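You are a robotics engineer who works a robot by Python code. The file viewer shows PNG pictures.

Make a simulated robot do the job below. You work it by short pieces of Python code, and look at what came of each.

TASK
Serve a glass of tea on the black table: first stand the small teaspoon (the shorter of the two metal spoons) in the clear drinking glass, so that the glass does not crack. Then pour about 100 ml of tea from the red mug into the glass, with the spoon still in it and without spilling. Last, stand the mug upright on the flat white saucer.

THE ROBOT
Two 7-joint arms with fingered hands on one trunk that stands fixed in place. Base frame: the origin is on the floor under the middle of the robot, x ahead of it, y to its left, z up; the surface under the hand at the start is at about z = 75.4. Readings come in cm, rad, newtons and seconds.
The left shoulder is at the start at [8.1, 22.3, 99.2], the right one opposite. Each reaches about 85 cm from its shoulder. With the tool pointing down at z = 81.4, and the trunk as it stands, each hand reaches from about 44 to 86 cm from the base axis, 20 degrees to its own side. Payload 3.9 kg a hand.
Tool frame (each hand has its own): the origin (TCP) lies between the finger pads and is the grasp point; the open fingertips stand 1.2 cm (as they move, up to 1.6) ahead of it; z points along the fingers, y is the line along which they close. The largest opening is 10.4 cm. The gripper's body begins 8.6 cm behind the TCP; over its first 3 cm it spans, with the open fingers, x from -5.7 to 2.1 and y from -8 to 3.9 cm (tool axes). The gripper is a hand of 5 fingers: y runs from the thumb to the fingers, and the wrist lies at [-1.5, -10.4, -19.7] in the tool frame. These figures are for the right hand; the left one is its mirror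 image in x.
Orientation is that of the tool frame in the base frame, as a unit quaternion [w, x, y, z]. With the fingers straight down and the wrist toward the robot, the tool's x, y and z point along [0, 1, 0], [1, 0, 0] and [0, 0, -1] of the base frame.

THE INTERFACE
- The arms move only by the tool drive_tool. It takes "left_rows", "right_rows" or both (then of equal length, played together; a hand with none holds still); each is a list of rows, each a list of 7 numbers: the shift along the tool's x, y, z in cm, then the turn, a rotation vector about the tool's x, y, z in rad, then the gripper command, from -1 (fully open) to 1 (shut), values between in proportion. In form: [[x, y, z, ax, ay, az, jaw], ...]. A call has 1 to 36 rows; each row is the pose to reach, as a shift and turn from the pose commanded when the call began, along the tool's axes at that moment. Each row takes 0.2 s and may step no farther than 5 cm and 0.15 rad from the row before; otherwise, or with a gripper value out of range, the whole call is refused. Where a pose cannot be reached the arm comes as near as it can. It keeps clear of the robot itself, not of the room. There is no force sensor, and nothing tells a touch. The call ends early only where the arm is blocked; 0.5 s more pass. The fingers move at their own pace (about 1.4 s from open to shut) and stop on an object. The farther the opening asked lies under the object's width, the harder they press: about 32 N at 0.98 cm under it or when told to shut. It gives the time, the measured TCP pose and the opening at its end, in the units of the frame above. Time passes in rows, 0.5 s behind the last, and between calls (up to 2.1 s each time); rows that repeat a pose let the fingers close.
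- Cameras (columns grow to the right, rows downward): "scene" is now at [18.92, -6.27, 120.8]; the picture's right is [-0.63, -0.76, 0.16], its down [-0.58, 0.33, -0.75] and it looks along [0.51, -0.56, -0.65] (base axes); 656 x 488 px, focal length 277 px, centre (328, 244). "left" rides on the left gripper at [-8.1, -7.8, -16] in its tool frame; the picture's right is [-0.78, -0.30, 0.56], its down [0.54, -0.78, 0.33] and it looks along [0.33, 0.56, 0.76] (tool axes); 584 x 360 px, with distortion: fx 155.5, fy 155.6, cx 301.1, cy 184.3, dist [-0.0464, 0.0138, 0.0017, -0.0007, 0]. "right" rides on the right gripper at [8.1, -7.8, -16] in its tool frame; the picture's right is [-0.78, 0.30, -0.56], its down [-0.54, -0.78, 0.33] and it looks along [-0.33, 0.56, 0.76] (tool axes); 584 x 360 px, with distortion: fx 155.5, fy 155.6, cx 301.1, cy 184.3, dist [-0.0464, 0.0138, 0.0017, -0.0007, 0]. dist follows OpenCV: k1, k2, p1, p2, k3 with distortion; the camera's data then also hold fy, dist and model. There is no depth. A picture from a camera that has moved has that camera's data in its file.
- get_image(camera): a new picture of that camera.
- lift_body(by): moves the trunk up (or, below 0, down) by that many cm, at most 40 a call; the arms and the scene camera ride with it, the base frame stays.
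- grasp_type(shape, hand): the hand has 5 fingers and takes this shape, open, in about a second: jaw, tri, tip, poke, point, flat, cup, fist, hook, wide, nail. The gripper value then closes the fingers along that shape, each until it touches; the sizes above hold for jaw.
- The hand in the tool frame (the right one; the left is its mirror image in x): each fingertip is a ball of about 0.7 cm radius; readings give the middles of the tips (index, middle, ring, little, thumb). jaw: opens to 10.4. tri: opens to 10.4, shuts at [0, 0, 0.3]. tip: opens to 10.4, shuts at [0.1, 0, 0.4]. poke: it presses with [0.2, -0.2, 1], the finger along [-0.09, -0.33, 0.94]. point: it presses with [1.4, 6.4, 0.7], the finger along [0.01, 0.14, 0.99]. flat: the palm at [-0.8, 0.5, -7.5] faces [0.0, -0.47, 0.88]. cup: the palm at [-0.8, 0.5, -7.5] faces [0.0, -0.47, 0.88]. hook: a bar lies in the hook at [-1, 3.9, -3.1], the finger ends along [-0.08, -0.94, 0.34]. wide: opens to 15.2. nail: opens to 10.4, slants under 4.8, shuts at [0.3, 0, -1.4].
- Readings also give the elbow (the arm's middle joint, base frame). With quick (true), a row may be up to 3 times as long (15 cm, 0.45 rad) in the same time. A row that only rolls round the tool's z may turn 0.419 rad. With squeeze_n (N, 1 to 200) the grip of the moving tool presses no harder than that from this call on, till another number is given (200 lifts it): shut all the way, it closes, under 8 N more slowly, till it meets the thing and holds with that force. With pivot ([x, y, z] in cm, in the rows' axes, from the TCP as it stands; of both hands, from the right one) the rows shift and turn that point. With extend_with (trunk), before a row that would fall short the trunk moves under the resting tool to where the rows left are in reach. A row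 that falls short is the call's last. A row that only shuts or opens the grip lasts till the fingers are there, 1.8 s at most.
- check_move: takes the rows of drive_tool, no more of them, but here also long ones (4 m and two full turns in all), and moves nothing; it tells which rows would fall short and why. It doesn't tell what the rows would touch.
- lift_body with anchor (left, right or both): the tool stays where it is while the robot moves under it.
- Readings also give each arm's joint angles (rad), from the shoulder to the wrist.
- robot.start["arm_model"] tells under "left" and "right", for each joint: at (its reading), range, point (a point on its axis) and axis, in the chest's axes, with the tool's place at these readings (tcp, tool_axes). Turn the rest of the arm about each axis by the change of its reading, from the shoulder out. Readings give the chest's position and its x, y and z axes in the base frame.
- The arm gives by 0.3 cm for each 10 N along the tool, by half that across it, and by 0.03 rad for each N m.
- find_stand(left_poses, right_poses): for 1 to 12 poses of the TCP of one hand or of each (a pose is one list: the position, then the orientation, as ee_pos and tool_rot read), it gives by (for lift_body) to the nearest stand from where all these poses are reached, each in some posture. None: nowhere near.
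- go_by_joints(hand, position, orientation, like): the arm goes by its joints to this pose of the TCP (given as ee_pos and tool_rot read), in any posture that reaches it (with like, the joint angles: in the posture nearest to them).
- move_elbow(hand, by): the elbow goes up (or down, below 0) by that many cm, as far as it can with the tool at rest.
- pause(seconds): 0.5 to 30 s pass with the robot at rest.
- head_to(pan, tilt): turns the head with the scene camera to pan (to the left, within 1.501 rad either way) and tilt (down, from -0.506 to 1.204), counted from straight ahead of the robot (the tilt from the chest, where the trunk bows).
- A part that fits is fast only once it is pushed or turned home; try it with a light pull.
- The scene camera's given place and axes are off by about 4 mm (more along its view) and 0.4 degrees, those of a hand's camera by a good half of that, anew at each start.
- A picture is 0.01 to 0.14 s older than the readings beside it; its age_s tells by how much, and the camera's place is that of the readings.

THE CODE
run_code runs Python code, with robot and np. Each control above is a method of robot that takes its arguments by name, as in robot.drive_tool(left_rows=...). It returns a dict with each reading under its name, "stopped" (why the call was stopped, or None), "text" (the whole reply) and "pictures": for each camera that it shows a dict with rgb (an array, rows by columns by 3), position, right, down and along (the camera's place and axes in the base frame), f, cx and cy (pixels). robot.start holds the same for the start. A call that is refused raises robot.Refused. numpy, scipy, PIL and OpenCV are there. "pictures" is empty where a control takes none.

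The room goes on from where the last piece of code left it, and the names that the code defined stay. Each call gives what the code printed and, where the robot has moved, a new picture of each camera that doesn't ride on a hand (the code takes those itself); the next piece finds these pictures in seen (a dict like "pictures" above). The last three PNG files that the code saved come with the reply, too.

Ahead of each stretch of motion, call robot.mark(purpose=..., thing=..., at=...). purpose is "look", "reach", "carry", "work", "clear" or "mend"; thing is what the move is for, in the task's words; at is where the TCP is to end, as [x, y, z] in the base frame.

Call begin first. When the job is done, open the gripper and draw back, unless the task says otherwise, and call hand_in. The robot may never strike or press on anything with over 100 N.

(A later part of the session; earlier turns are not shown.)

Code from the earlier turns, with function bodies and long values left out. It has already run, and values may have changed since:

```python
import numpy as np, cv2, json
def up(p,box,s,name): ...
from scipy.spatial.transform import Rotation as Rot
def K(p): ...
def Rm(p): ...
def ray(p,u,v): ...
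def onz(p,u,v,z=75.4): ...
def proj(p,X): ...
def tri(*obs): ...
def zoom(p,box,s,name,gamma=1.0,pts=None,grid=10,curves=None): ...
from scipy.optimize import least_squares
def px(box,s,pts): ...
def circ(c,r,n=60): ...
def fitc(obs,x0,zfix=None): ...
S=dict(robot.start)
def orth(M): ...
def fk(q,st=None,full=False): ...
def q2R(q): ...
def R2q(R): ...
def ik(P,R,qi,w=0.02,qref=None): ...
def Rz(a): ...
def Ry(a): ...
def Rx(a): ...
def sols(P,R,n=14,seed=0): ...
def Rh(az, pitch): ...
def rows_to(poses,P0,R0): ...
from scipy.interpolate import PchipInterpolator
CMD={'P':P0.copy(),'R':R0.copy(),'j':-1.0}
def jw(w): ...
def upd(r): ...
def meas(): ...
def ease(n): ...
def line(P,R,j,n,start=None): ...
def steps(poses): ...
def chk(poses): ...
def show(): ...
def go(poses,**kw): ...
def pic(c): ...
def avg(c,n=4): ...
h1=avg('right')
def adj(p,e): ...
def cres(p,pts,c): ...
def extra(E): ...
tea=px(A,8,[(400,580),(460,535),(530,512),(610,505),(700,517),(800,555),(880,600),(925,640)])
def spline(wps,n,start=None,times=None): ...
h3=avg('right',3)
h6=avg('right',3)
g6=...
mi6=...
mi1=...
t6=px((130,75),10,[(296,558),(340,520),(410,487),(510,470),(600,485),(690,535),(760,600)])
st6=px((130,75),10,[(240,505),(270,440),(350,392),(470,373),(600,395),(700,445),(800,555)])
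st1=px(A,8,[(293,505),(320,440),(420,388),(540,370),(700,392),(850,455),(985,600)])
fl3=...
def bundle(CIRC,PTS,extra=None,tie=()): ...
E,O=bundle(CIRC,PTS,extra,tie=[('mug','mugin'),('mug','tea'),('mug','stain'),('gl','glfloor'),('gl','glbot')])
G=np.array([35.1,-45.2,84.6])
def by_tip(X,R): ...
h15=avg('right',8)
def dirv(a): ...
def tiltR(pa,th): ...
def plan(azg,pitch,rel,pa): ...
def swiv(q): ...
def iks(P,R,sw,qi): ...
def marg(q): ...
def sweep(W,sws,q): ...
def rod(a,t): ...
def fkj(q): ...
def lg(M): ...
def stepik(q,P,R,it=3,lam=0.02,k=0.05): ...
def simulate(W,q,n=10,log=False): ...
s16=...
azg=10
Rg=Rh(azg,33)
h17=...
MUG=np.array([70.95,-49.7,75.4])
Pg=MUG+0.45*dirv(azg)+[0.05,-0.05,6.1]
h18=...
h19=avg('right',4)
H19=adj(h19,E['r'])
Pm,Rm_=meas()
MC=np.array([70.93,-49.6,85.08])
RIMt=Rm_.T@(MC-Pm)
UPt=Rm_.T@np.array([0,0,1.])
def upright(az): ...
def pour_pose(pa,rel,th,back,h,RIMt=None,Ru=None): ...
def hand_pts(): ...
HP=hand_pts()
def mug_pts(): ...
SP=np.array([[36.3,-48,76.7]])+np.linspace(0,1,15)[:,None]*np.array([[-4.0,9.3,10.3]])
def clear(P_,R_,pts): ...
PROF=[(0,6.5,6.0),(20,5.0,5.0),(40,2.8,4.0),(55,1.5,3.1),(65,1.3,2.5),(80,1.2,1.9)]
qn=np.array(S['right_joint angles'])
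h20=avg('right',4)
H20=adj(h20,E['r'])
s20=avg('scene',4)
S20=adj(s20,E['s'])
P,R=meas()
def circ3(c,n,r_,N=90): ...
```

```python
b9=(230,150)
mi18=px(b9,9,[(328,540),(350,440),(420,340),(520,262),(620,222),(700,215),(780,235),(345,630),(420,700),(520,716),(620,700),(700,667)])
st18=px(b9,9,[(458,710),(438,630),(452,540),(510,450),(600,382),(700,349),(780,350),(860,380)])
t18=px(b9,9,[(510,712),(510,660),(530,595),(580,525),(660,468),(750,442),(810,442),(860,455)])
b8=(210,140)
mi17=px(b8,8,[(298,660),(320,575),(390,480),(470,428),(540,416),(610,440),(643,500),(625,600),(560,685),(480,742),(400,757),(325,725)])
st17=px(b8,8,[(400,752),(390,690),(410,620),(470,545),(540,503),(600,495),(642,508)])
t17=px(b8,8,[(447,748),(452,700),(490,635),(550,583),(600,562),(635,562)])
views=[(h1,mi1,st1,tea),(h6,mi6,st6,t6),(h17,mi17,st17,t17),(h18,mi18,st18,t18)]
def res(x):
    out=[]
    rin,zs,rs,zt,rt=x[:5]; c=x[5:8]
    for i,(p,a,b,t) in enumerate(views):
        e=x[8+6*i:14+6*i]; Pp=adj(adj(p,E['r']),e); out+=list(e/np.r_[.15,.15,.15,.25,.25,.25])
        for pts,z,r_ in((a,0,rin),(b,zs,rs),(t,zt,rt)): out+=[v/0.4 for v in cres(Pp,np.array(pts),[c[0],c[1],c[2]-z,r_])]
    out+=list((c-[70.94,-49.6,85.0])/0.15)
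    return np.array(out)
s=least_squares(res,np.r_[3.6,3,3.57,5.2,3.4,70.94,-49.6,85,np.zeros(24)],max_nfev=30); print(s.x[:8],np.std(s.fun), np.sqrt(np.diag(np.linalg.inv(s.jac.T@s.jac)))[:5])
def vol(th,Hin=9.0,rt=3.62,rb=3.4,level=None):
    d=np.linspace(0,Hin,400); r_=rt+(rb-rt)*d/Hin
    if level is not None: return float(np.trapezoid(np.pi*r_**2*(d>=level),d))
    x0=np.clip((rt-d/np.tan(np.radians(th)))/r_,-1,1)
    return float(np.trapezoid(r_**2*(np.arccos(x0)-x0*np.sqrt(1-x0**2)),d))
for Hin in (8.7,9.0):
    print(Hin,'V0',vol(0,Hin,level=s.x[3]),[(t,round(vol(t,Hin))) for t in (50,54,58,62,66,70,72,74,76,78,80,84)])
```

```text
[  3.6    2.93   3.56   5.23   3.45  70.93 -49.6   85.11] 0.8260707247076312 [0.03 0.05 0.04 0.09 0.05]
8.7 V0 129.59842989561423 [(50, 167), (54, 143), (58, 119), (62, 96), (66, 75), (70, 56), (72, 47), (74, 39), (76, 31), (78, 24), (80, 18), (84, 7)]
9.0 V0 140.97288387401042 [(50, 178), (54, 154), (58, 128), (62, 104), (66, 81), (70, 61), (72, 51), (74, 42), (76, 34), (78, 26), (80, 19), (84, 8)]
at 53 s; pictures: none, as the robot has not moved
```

```python
pa,rel=135,35
def prof(th):
    T=[p[0] for p in PROF]; return float(PchipInterpolator(T,[p[1] for p in PROF])(th)),float(PchipInterpolator(T,[p[2] for p in PROF])(th))
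def pp(th,**k): return pour_pose(pa,rel,th,*prof(min(th,80)),**k)
W=[([56,-50.2,91],upright(52),1.0),([45.0,-52.0,90.0],tiltR(pa,4)@upright(90),1.0),pp(22),pp(42)]
path=spline(W,32,times=[0,10,20,26,32])
r=chk(path); r2=chk(path+[pp(55),pp(65),pp(75),pp(82)])
q=np.array(S['right_joint angles'])
for i,(P_,R_,_) in enumerate(path):
    q,e,pts=stepik(q,P_,R_)
    if i%3==1: print(P_,'tilt %.1f'%np.degrees(np.arccos((R_@UPt)[2])),clear(P_,R_,mug_pts()),clear(P_,R_,HP),q,round(e,3),pts[3])
```

```text
steps (np.float64(1.56663722563185), 0.08962904838821281) every row is in reach
steps (np.float64(1.56663722563185), 0.22689280275926293) every row is in reach
[ 67.73 -49.68  88.99] tilt 0.2 (24.76, 27.45, 7.2) (11.69, 14.95, 10.0) [-0.51  2.07  0.43  1.65 -2.56  0.69 -0.28] 0.0 [ 20.8  -50.69 109.67]
[ 64.38 -49.76  89.85] tilt 0.3 (21.54, 24.45, 8.1) (10.83, 14.09, 10.8) [-0.29  1.89  0.31  1.72 -2.48  0.51 -0.58] 0.0 [ 15.5  -53.14 107.56]
[ 60.41 -49.93  90.63] tilt 0.5 (17.74, 21.01, 8.9) (11.16, 15.19, 11.6) [ 0.12  1.91 -0.17  1.72 -2.08  0.18 -1.05] 0.0 [ 11.52 -53.24 109.49]
[ 56.16 -50.19  91.  ] tilt 0.0 (13.8, 17.4, 9.3) (11.79, 17.24, 12.0) [ 0.05  2.23 -0.51  1.66 -2.04 -0.44 -0.95] 0.0 [ 13.81 -48.73 117.74]
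[ 51.64 -50.83  90.85] tilt 0.6 (9.85, 13.66, 9.1) (10.02, 15.54, 11.9) [ 0.05  2.21 -0.63  1.53 -2.3  -0.8  -0.85] 0.0 [ 13.5  -49.24 117.09]
[ 47.35 -51.71  90.43] tilt 1.7 (6.53, 10.45, 8.6) (7.29, 12.9, 11.6) [-0.    2.15 -0.64  1.35 -2.47 -1.13 -0.86] 0.0 [ 14.04 -50.31 115.18]
[ 44.39 -51.99  89.74] tilt 5.6 (4.58, 8.36, 7.7) (5.64, 11.3, 11.3) [-0.1   2.15 -0.64  1.25 -2.5  -1.34 -1.  ] 0.0 [ 15.56 -50.26 114.63]
[ 42.55 -51.8   88.09] tilt 16.7 (3.31, 6.85, 5.7) (3.79, 9.39, 10.8) [-0.06  2.19 -0.72  1.32 -2.49 -1.33 -1.27] 0.0 [ 15.16 -49.75 115.69]
[ 41.52 -51.47  87.77] tilt 26.7 (2.45, 6.76, 5.2) (3.09, 8.61, 10.2) [ 0.04  2.23 -0.8   1.44 -2.48 -1.24 -1.48] 0.0 [ 13.48 -49.07 117.34]
[ 40.9  -50.89  87.97] tilt 35.3 (1.86, 7.09, 5.5) (2.57, 8.15, 10.1) [ 0.18  2.26 -0.88  1.56 -2.47 -1.14 -1.64] 0.0 [ 10.98 -48.56 118.6 ]
[ 40.63 -50.33  88.43] tilt 42.0 (1.76, 7.35, 6.1) (2.28, 7.96, 10.3) [ 0.3   2.27 -0.93  1.67 -2.47 -1.03 -1.75] 0.0 [  8.37 -48.27 119.19]
at 53 s; pictures: scene
```

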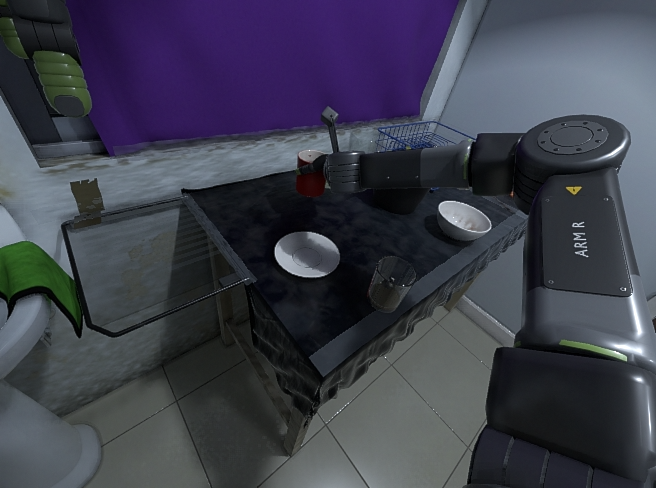

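```python
robot.mark(purpose='carry',thing='red mug',at=[float(x) for x in path[-1][0]])
r=go(path)
def look(n=4):
    h=avg('right',n); h['cam']='r'; s=avg('scene',n); s['cam']='s'; return h,s,adj(h,E['r']),adj(s,E['s'])
h21,s21,H21,S21=look()
P,R=meas(); print('tilt',np.degrees(np.arccos((R@UPt)[2])))
glc=circ(O['gl'][:3],O['gl'][3])
zoom(h21,(180,150,360,310),6,'a.png',0.7,curves=[proj(H21,circ3(P+R@RIMt,R@UPt,4.03)),proj(H21,glc)])
zoom(s21,(350,200,450,320),9,'b.png',0.6,curves=[proj(S21,circ3(P+R@RIMt,R@UPt,4.03)),proj(S21,glc)])
r2=chk([pp(t) for t in np.arange(44,84,2.)])
```

```text
t 59.9 stopped None P [ 40.67 -50.3   88.61] errP [0.04 0.03 0.18] errR [ 0.03 -0.12  0.16] open 6.66
 tips [[0.66, 5.23, 0.53], [-1.17, 4.41, 0.32], [-2.82, 4.32, 0.03], [-4.21, 4.45, -1.28], [0.01, -3.92, 0.32]]
 q [0.318, 2.293, -0.937, 1.688, -2.468, -1.028, -1.747] elbow [8.05, -47.87, 119.7] chest [4.53, -0.38, 99.95]
tilt 42.06796893605914
steps (np.float64(0.22315920930978358), 0.034906585039886945) every row is in reach
at 60 s; pictures: scene, a.png, b.png
```

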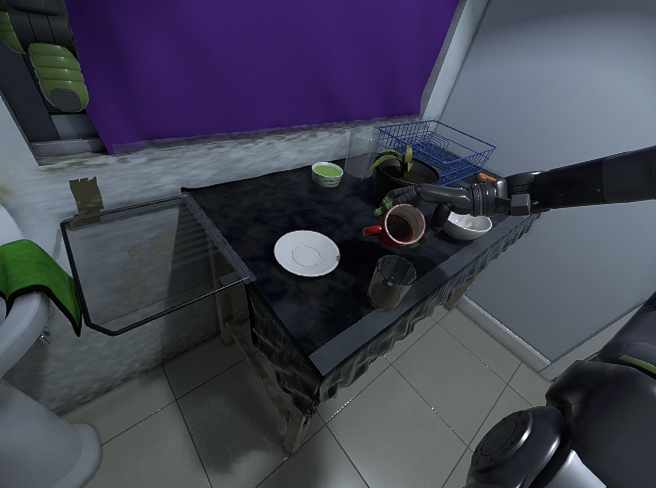

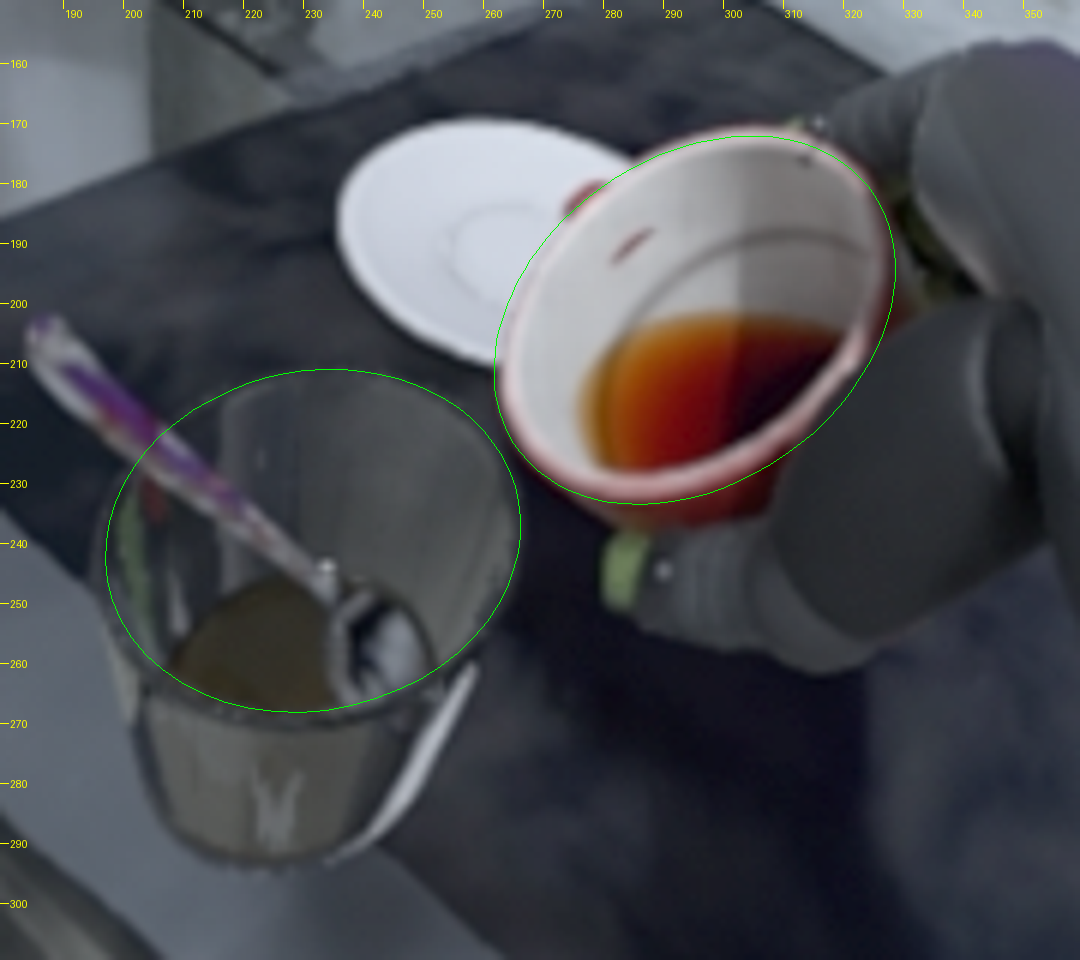

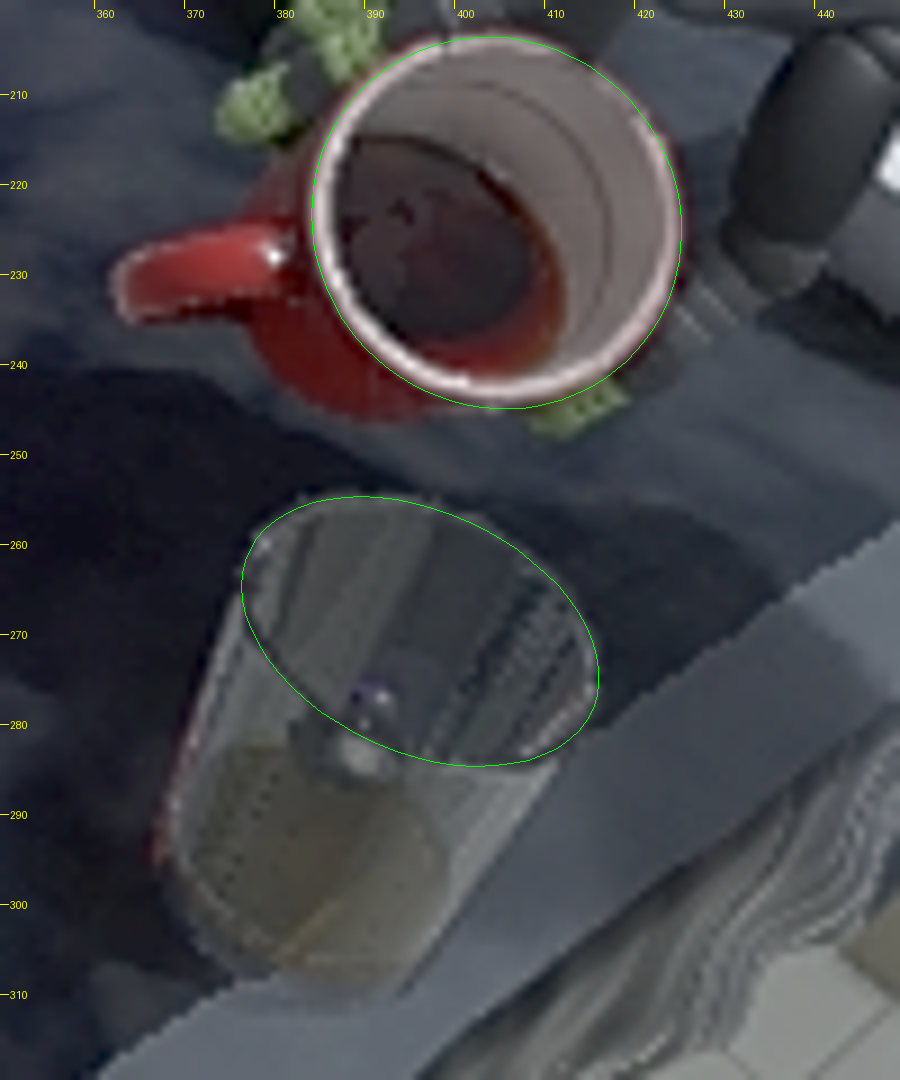

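```python
ths=[43.5,46,49,51.5,53.5]+list(np.linspace(55,73.5,22))+[74.2,74.7,75.0]
path=[pp(t) for t in ths]
print([clear(w[0],w[1],mug_pts())[0] for w in path[::4]])
r=chk(path)
if 'every row' in r['text']:
    robot.mark(purpose='work',thing='tea from the red mug into the glass',at=[float(x) for x in path[-1][0]])
    r=go(path)
    ha=pic('right'); sa=pic('scene')
    P,R=meas(); print('tilt',np.degrees(np.arccos((R@UPt)[2])))
    zoom(ha,(200,150,360,310),6,'a.png',0.7)
    zoom(sa,(350,200,450,320),9,'b.png',0.6)
```

```text
[1.69, 1.32, 1.28, 1.27, 1.29, 1.34, 1.4, 1.46]
steps (np.float64(0.32330954725430516), 0.05235987755982992) every row is in reach
t 66.8 stopped None P [ 39.05 -48.67  89.58] errP [-0.06  0.14  0.27] errR [ 0.22  0.07 -0.06] open 6.66
 tips [[0.51, 5.24, 0.49], [-1.17, 4.41, 0.32], [-2.8, 4.44, 0.13], [-4.21, 4.45, -1.28], [0.01, -3.92, 0.32]]
 q [0.791, 2.325, -1.18, 2.035, -2.368, -0.691, -2.438] elbow [-2.05, -47.28, 117.63] chest [4.3, -0.31, 100.06]
tilt 74.7932524774054
at 68 s; pictures: scene, a.png, b.png
```

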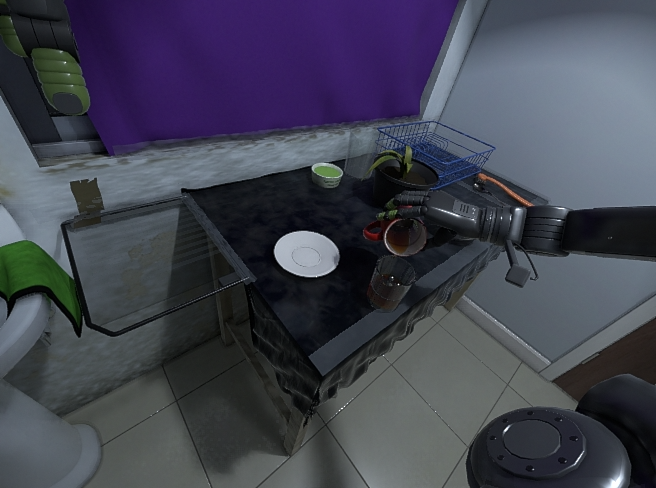

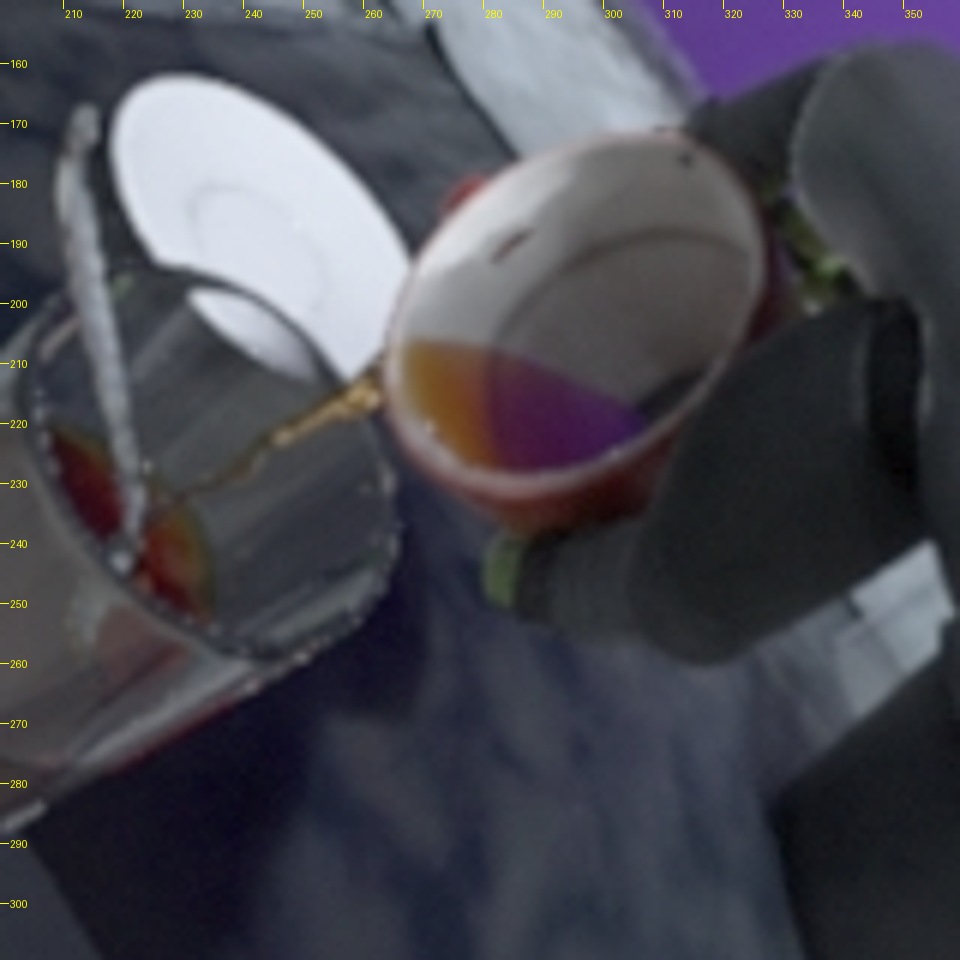

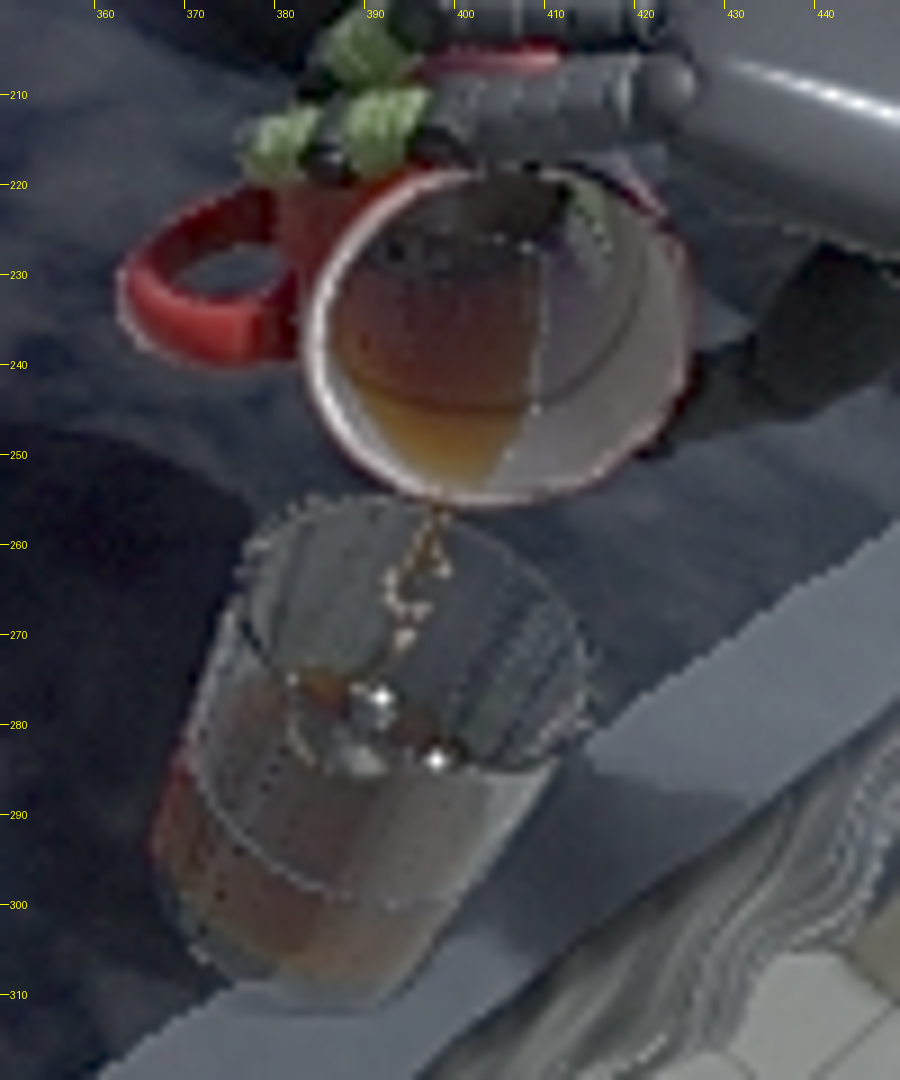

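```python
h22,s22,H22,S22=look(6)
zoom(s22,(358,248,424,318),15,'b.png',0.55)
zoom(h22,(170,185,280,305),9,'a.png',0.6)
zoom(s16,(358,248,424,318),15,'c.png',0.55)
print(robot.get_image(camera='scene')['text'][:200])
```

```text
taken
at 78 s; pictures: b.png, a.png, c.png
```

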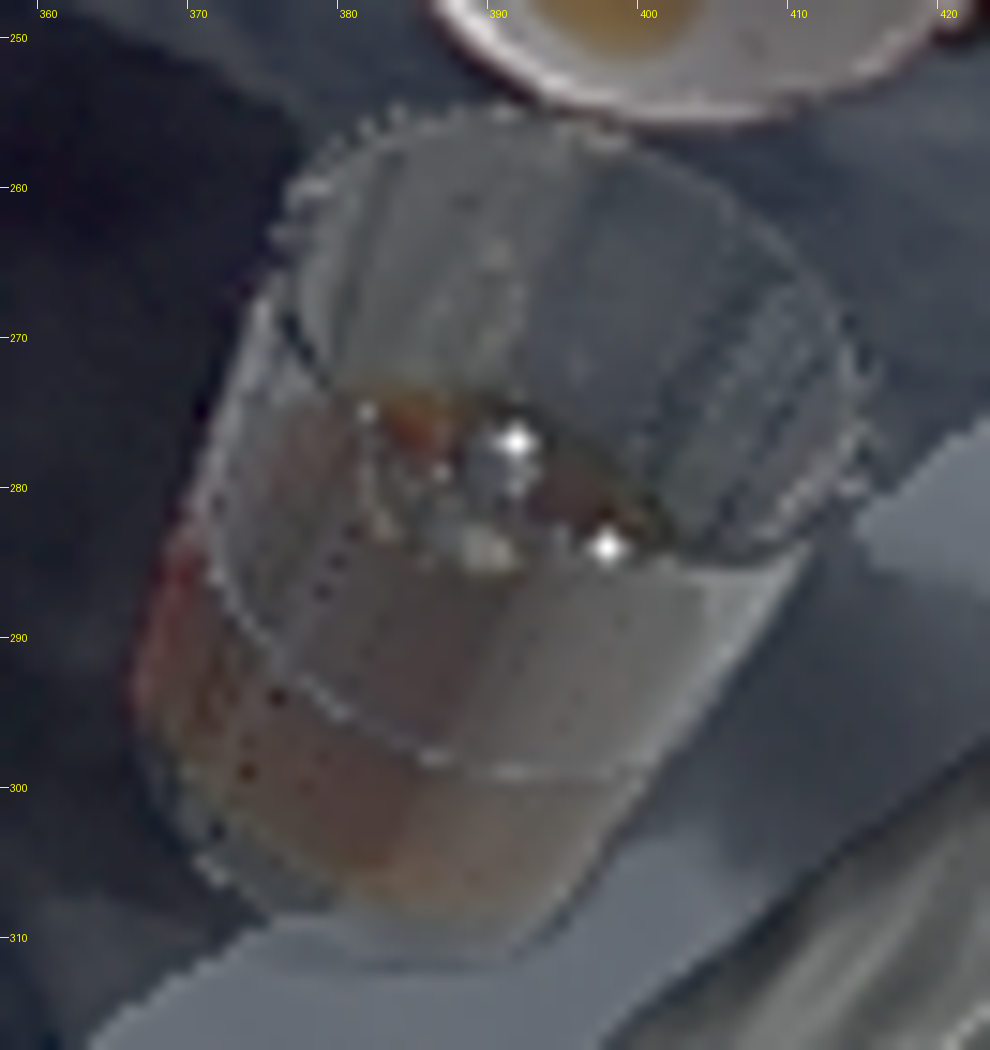

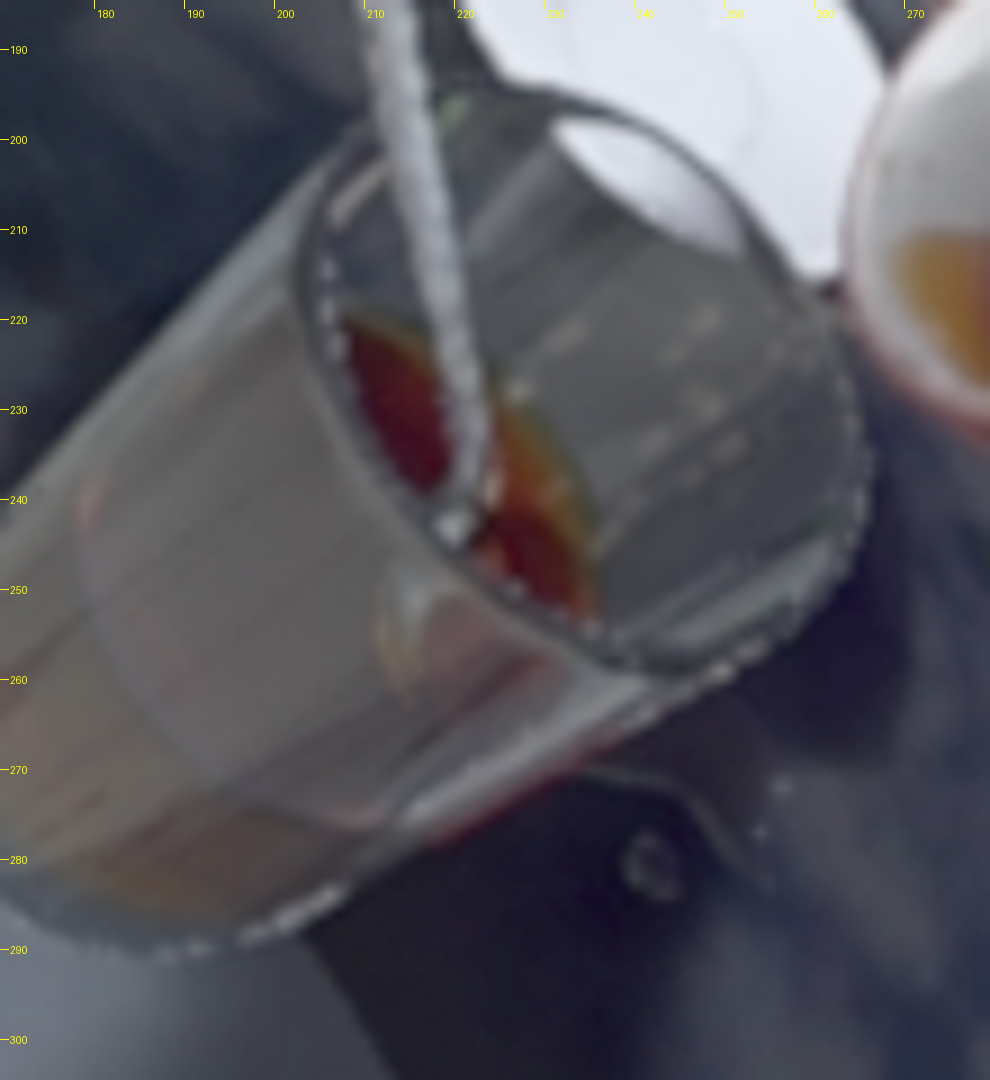

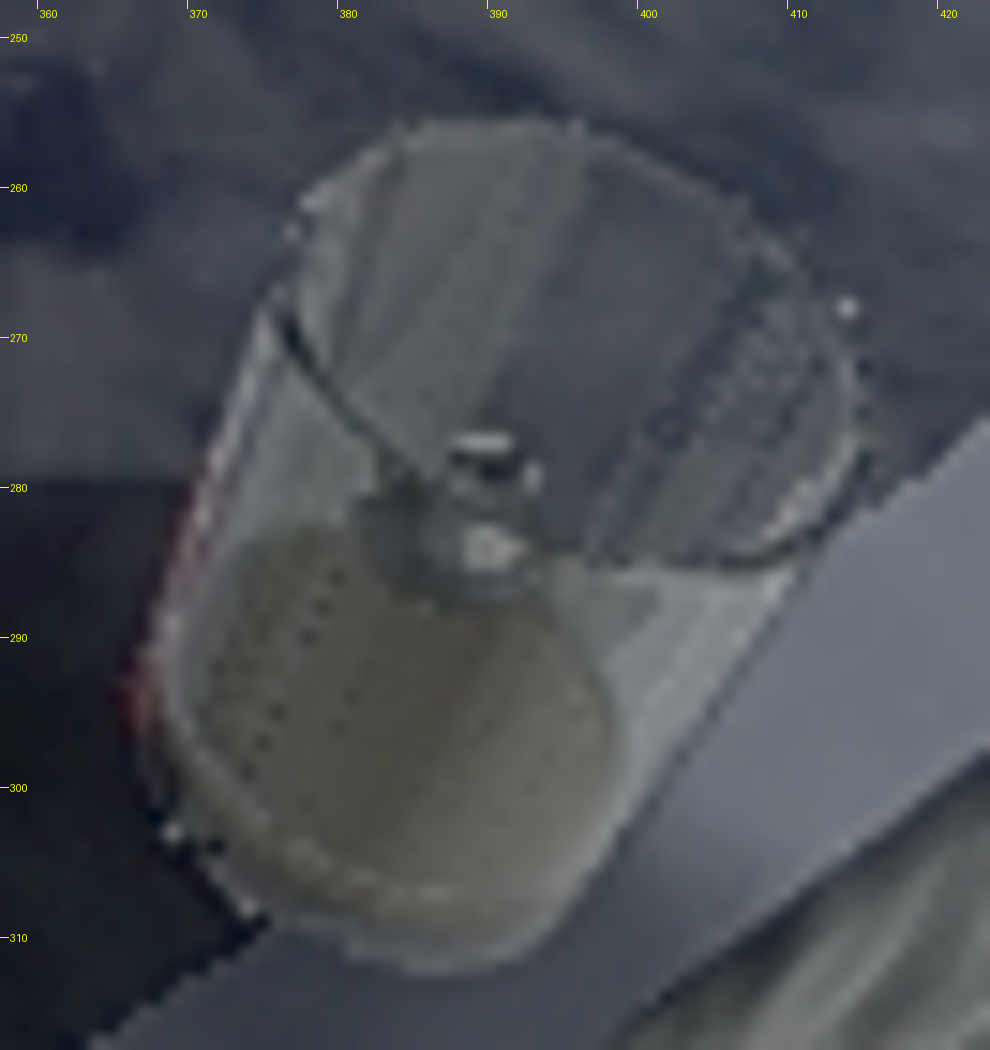

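```python
bs=(358,248);bh=(170,185)
lv_s=px(bs,15,[(213,575),(250,640),(340,712),(432,757),(510,771),(600,772),(650,766),(400,383),(480,398),(570,440),(650,505),(215,490)])
lv_h=px(bh,9,[(85,490),(80,560),(110,650),(180,750),(260,805),(360,822),(340,315),(420,328),(520,390),(575,470),(600,560),(200,375)])
rim_s=px(bs,15,[(290,322),(330,385),(720,567),(800,545),(862,440),(845,350),(730,205),(510,113),(400,118),(300,190)])
rim_h=px(bh,9,[(300,270),(330,175),(440,95),(560,95),(680,148),(780,250),(850,380),(868,480),(820,600),(730,668),(660,670),(570,640),(450,550),(350,420)])
fl_s=px(bs,15,[(170,720),(220,800),(290,865),(380,912),(470,925)])
fl_h=px(bh,9,[(20,850),(80,893),(160,920),(230,918)])
fl16=px(bs,15,[(200,640),(240,555),(320,522),(545,600),(600,670),(622,750),(600,830),(540,900),(440,922),(330,893),(230,815),(190,730)])
rim16=px(bs,15,[(285,325),(350,420),(630,563),(740,565),(830,520),(860,420),(830,320),(740,210),(580,127),(450,120),(370,160),(305,210)])
b15=(200,120)
fl15=px(b15,8,[(140,540),(160,420),(220,325),(300,295),(380,325),(430,410),(438,510),(400,610),(330,670),(250,672),(170,630)])
rim15=px((230,150),10,[(620,108),(680,97),(725,160),(738,280),(720,450),(680,600),(600,705),(500,700),(490,570),(510,400),(560,225)])
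views=[(s22,'s',dict(rim=rim_s,lv=lv_s,fl=fl_s)),(h22,'r',dict(rim=rim_h,lv=lv_h,fl=fl_h)),(s16,'s',dict(rim=rim16,fl=fl16)),(h15,'r',dict(rim=rim15,fl=fl15)),(h6,'r',dict(rim=g6)),(h3,'r',dict(fl=fl3))]
def res(x):
    out=[]; C=dict(rim=x[2:4],lv=x[4:6],fl=x[6:8])
    for i,(p,cm,D) in enumerate(views):
        e=x[8+6*i:14+6*i]; Pp=adj(adj(p,E[cm]),e); out+=list(e/np.r_[.15,.15,.15,.2,.2,.2])
        for k,pts in D.items(): out+=[v/0.5 for v in cres(Pp,np.array(pts),[x[0],x[1],*C[k]])]
    return np.array(out)
s=least_squares(res,np.r_[35.1,-45.2,84.6,3.9,79.3,3.5,76.6,3.3,np.zeros(36)],max_nfev=30,loss='soft_l1'); x=s.x; print(x[:8],np.std(s.fun),np.sqrt(np.diag(np.linalg.inv(s.jac.T@s.jac)))[:8])
hh=x[4]-x[6]; print('depth',hh,'ml',np.pi*hh/3*(x[5]**2+x[7]**2+x[5]*x[7]))
print('wet',[onz(H22,*uv,75.4)[:2] for uv in px(bh,9,[(570,768),(680,790),(750,870),(782,787),(655,868)])])
zoom(ha,(200,230,300,320),10,'a.png',0.5); zoom(h22,(200,230,300,320),10,'b.png',0.5); zoom(s22,(350,230,430,300),12,'c.png',0.45)
```

```text
[ 35.1  -45.24  84.59   3.93  79.67   3.5   76.61   3.39] 1.3073157066463754 [0.11 0.1  0.1  0.02 0.13 0.03 0.14 0.03]
depth 3.060291092713314 ml 114.41665802527567
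wet [array([ 38.95, -49.91]), array([ 40.49, -51.59]), array([ 40.69, -53.52]), array([ 42.42, -53.06]), array([ 39.15, -52.14])]
at 78 s; pictures: a.png, b.png, c.png
```

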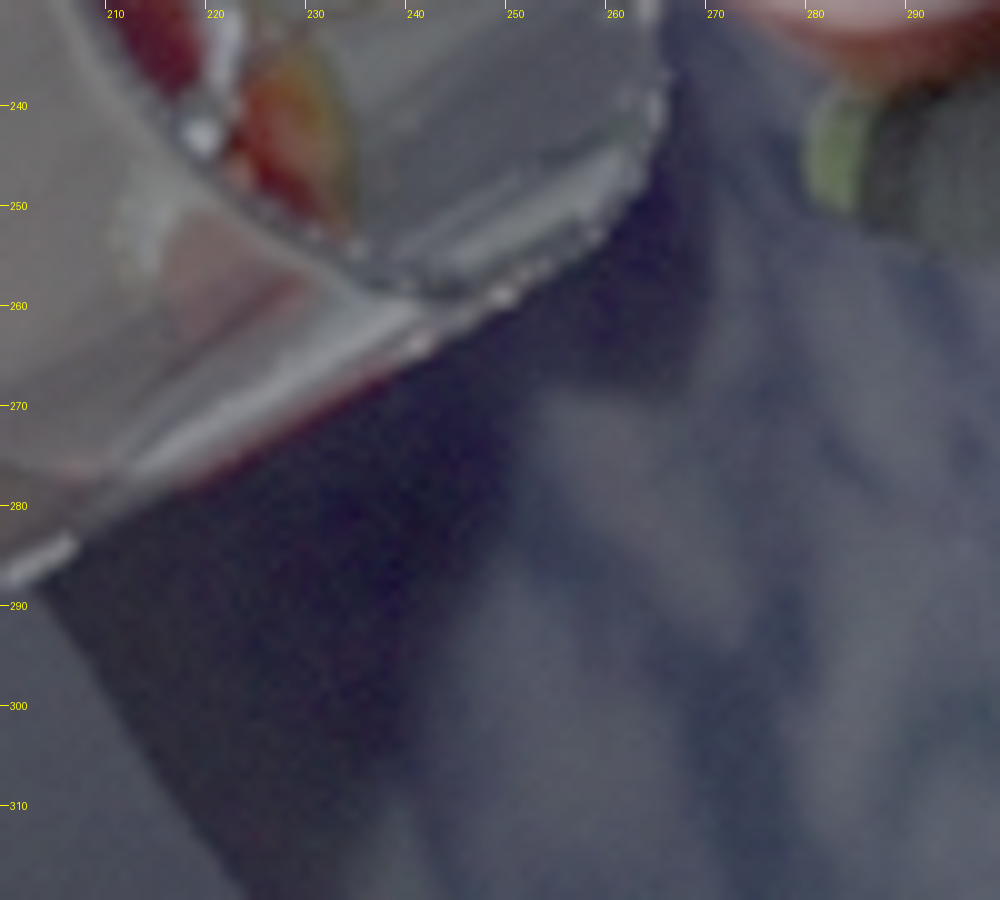

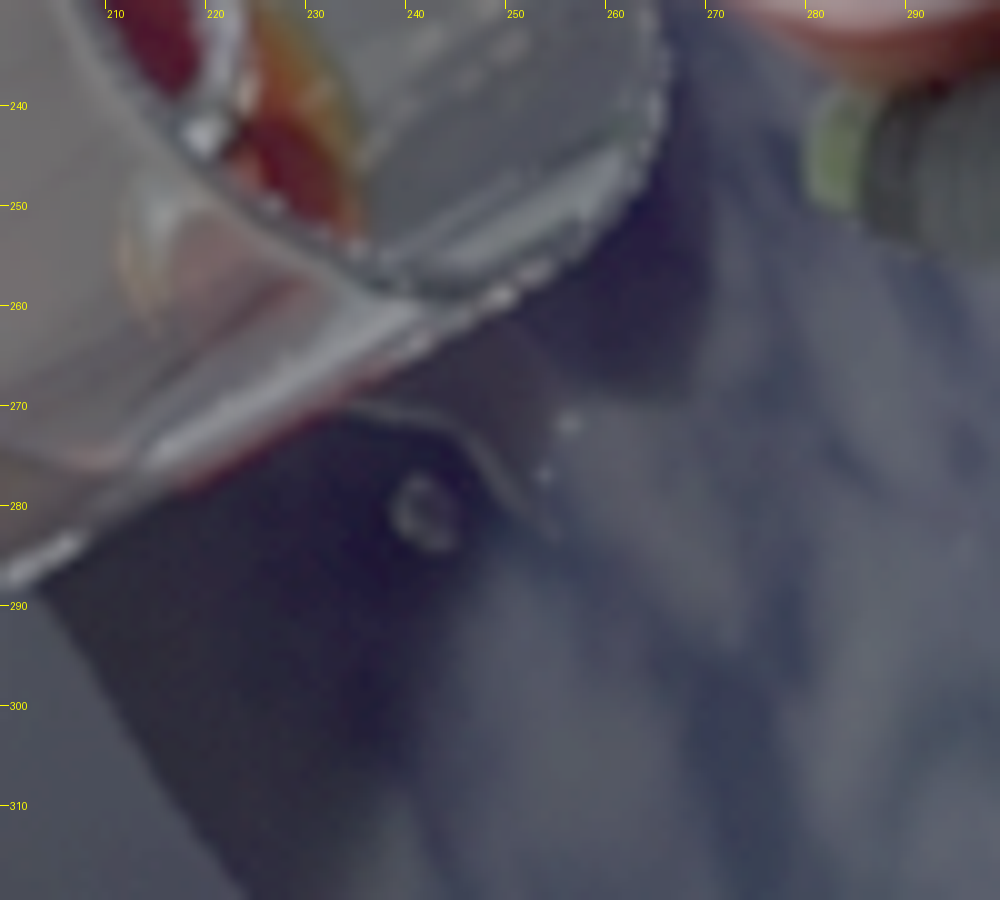

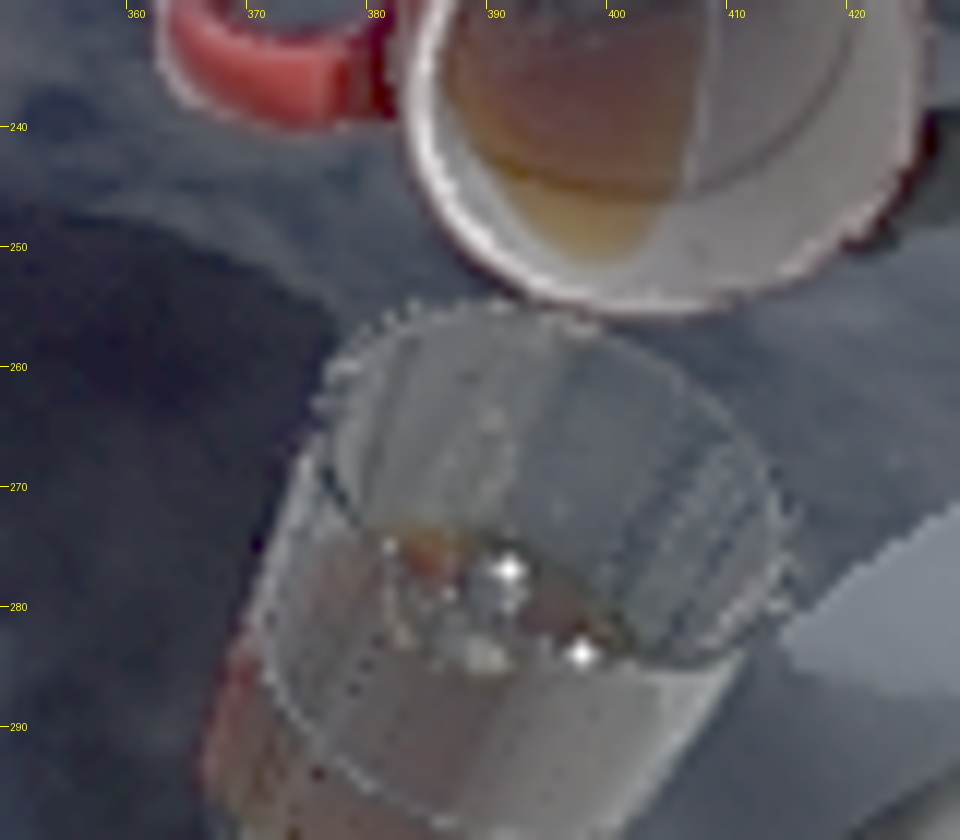

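```python
SC=np.array([53.3,-38.27]); azs=88
BOTt=RIMt-9.68*UPt
def on_saucer(z,R_=None,xy=None):
    R_=upright(azs) if R_ is None else R_
    return (np.r_[SC if xy is None else xy,z]-R_@BOTt,R_,1.0)
back=[pp(t) for t in (70,63,56,49,42)]
W=[(pp(22)[0]+[1.2,0.6,1.3],pp(22)[1],1.0),([48.5,-45.0,88.8],upright(93),1.0),on_saucer(78.6)]
a=back[-1]; Wt=[a]+W; times=np.array([0,4,10,19.])
rest=[]
Ps=np.array([w[0] for w in Wt],float); qs=Rot.from_matrix([w[1] for w in Wt]).as_quat()
for i in range(1,4):
    if qs[i]@qs[i-1]<0: qs[i]*=-1
fp=PchipInterpolator(times,Ps); fq=PchipInterpolator(times,qs)
for t in list(range(1,17))+[16.9,17.7,18.3,18.8,19]: rest.append((fp(t),Rot.from_quat(fq(t)).as_matrix(),1.0))
path=back+rest
cl=[(clear(w[0],w[1],mug_pts()),clear(w[0],w[1],HP)) for w in path]
mn=min(min(c[0][:2]+c[1][:2]) for c in cl); st=steps(path); print(mn,st)
if mn>1.0 and st[1]<0.149:
    robot.mark(purpose='carry',thing='red mug',at=[float(x) for x in on_saucer(76.0)[0]])
    r=go(path)
    hb=pic('right'); sb=pic('scene'); hb['cam']='r'; sb['cam']='s'; HB=adj(hb,E['r']); SB=adj(sb,E['s'])
    P,R=meas()
    cur=lambda Q:[proj(Q,circ3(P+R@RIMt,R@UPt,4.03)),proj(Q,circ3(P+R@BOTt,R@UPt,3.5)),proj(Q,circ(O['sau'][:3],O['sau'][3]))]
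    zoom(hb,(220,140,400,320),6,'a.png',0.7,curves=cur(HB))
    zoom(sb,(260,180,430,320),7,'b.png',0.6,curves=cur(SB))
```

```text
1.27 (np.float64(1.6490412087914512), 0.12217304763960317)
t 83.3 stopped None P [ 53.22 -37.61  85.02] errP [-0.1   0.17  0.09] errR [-0.01 -0.18 -0.07] open 6.66
 tips [[0.51, 5.24, 0.49], [-1.1, 4.38, 0.44], [-2.8, 4.44, 0.13], [-4.21, 4.45, -1.28], [0.01, -3.92, 0.32]]
 q [-0.335, 2.295, -0.318, 1.599, -2.215, -0.918, -1.093] elbow [21.29, -47.1, 116.19] chest [4.42, -0.32, 100.26]
at 83 s; pictures: scene, a.png, b.png
```

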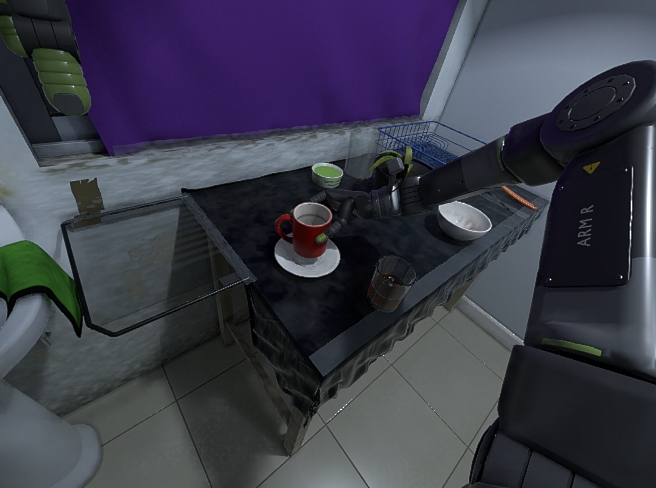

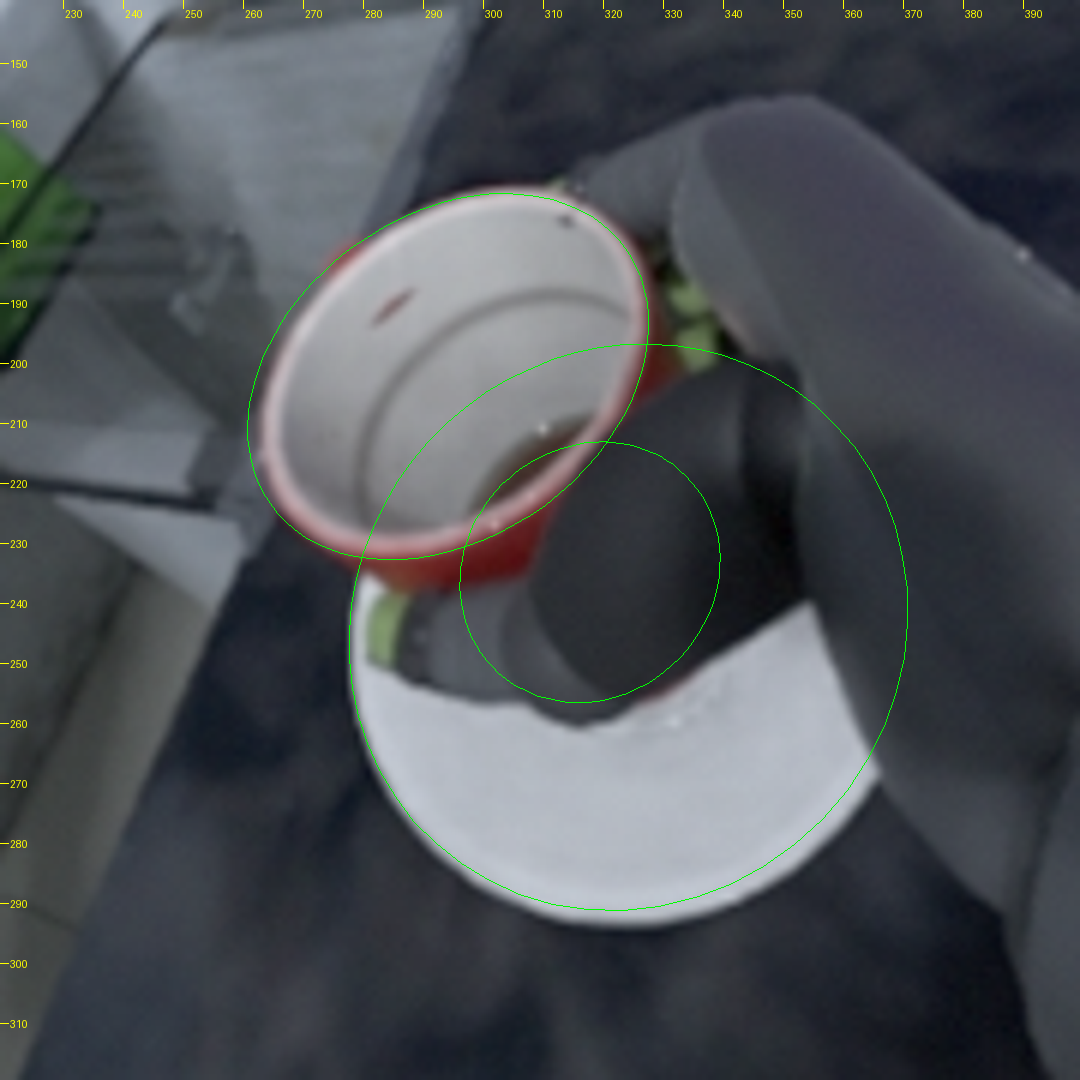

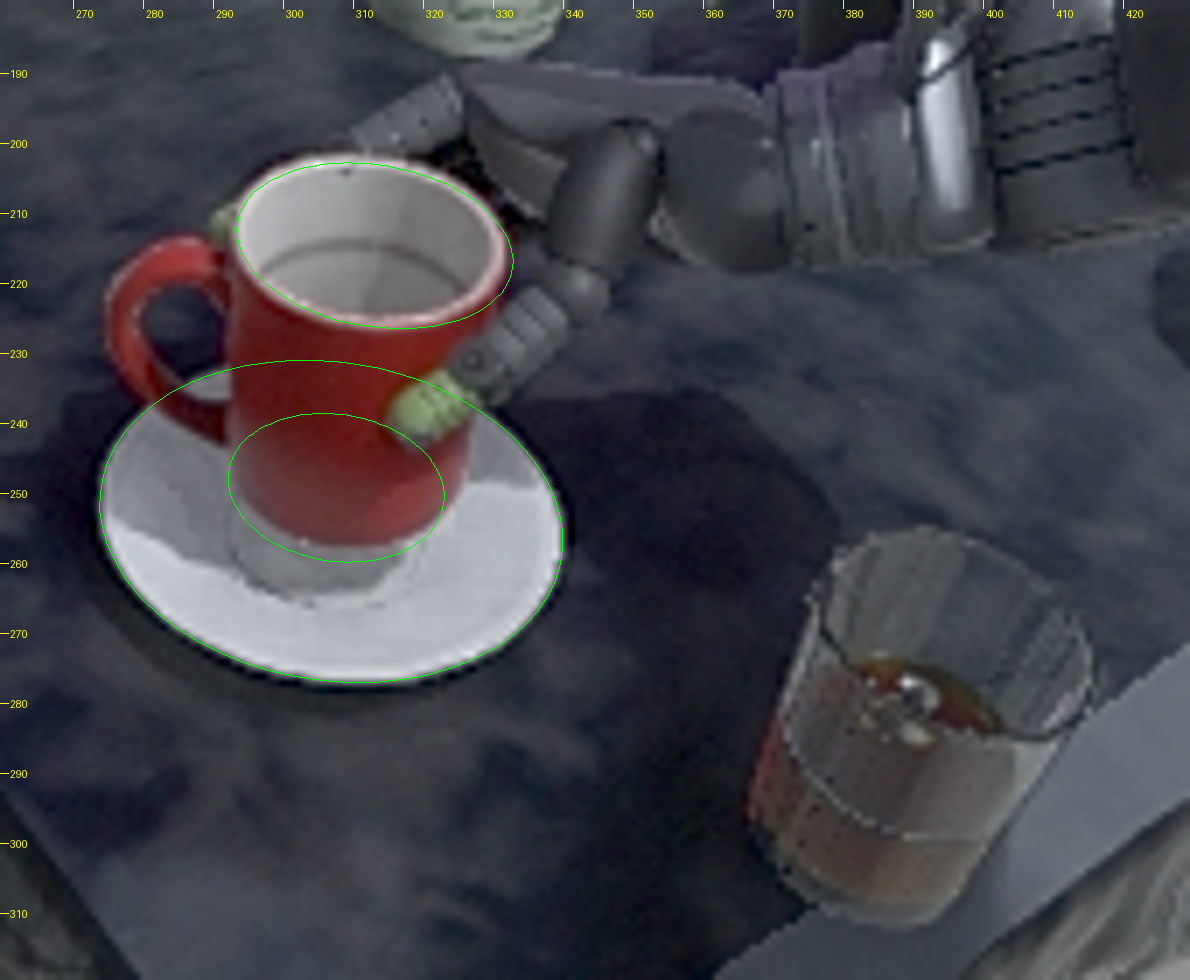

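```python
tgt=on_saucer(75.62,xy=np.array([53.27,-38.47]))
r=go(line(tgt[0],tgt[1],1.0,8))
hc=avg('right',2); sc=avg('scene',2); hc['cam']='r'; sc['cam']='s'; HC=adj(hc,E['r']); SCc=adj(sc,E['s'])
P,R=meas(); print('bottom',P+R@BOTt)
zoom(hc,(220,140,400,320),6,'a.png',0.7,curves=cur(HC))
zoom(sc,(260,190,370,290),10,'b.png',0.7)
```

```text
t 85.3 stopped None P [ 53.18 -37.9   82.41] errP [-0.11  0.08  0.46] errR [ 0.13 -0.54 -0.09] open 6.69
 tips [[0.51, 5.24, 0.49], [-1.1, 4.38, 0.44], [-2.8, 4.44, 0.13], [-4.21, 4.45, -1.28], [0.16, -4.0, 0.34]]
 q [-0.415, 2.25, -0.269, 1.567, -2.213, -0.913, -1.136] elbow [22.31, -48.41, 113.78] chest [4.41, -0.32, 100.23]
bottom [ 53.22 -38.37  76.08]
at 85 s; pictures: scene, a.png, b.png
```

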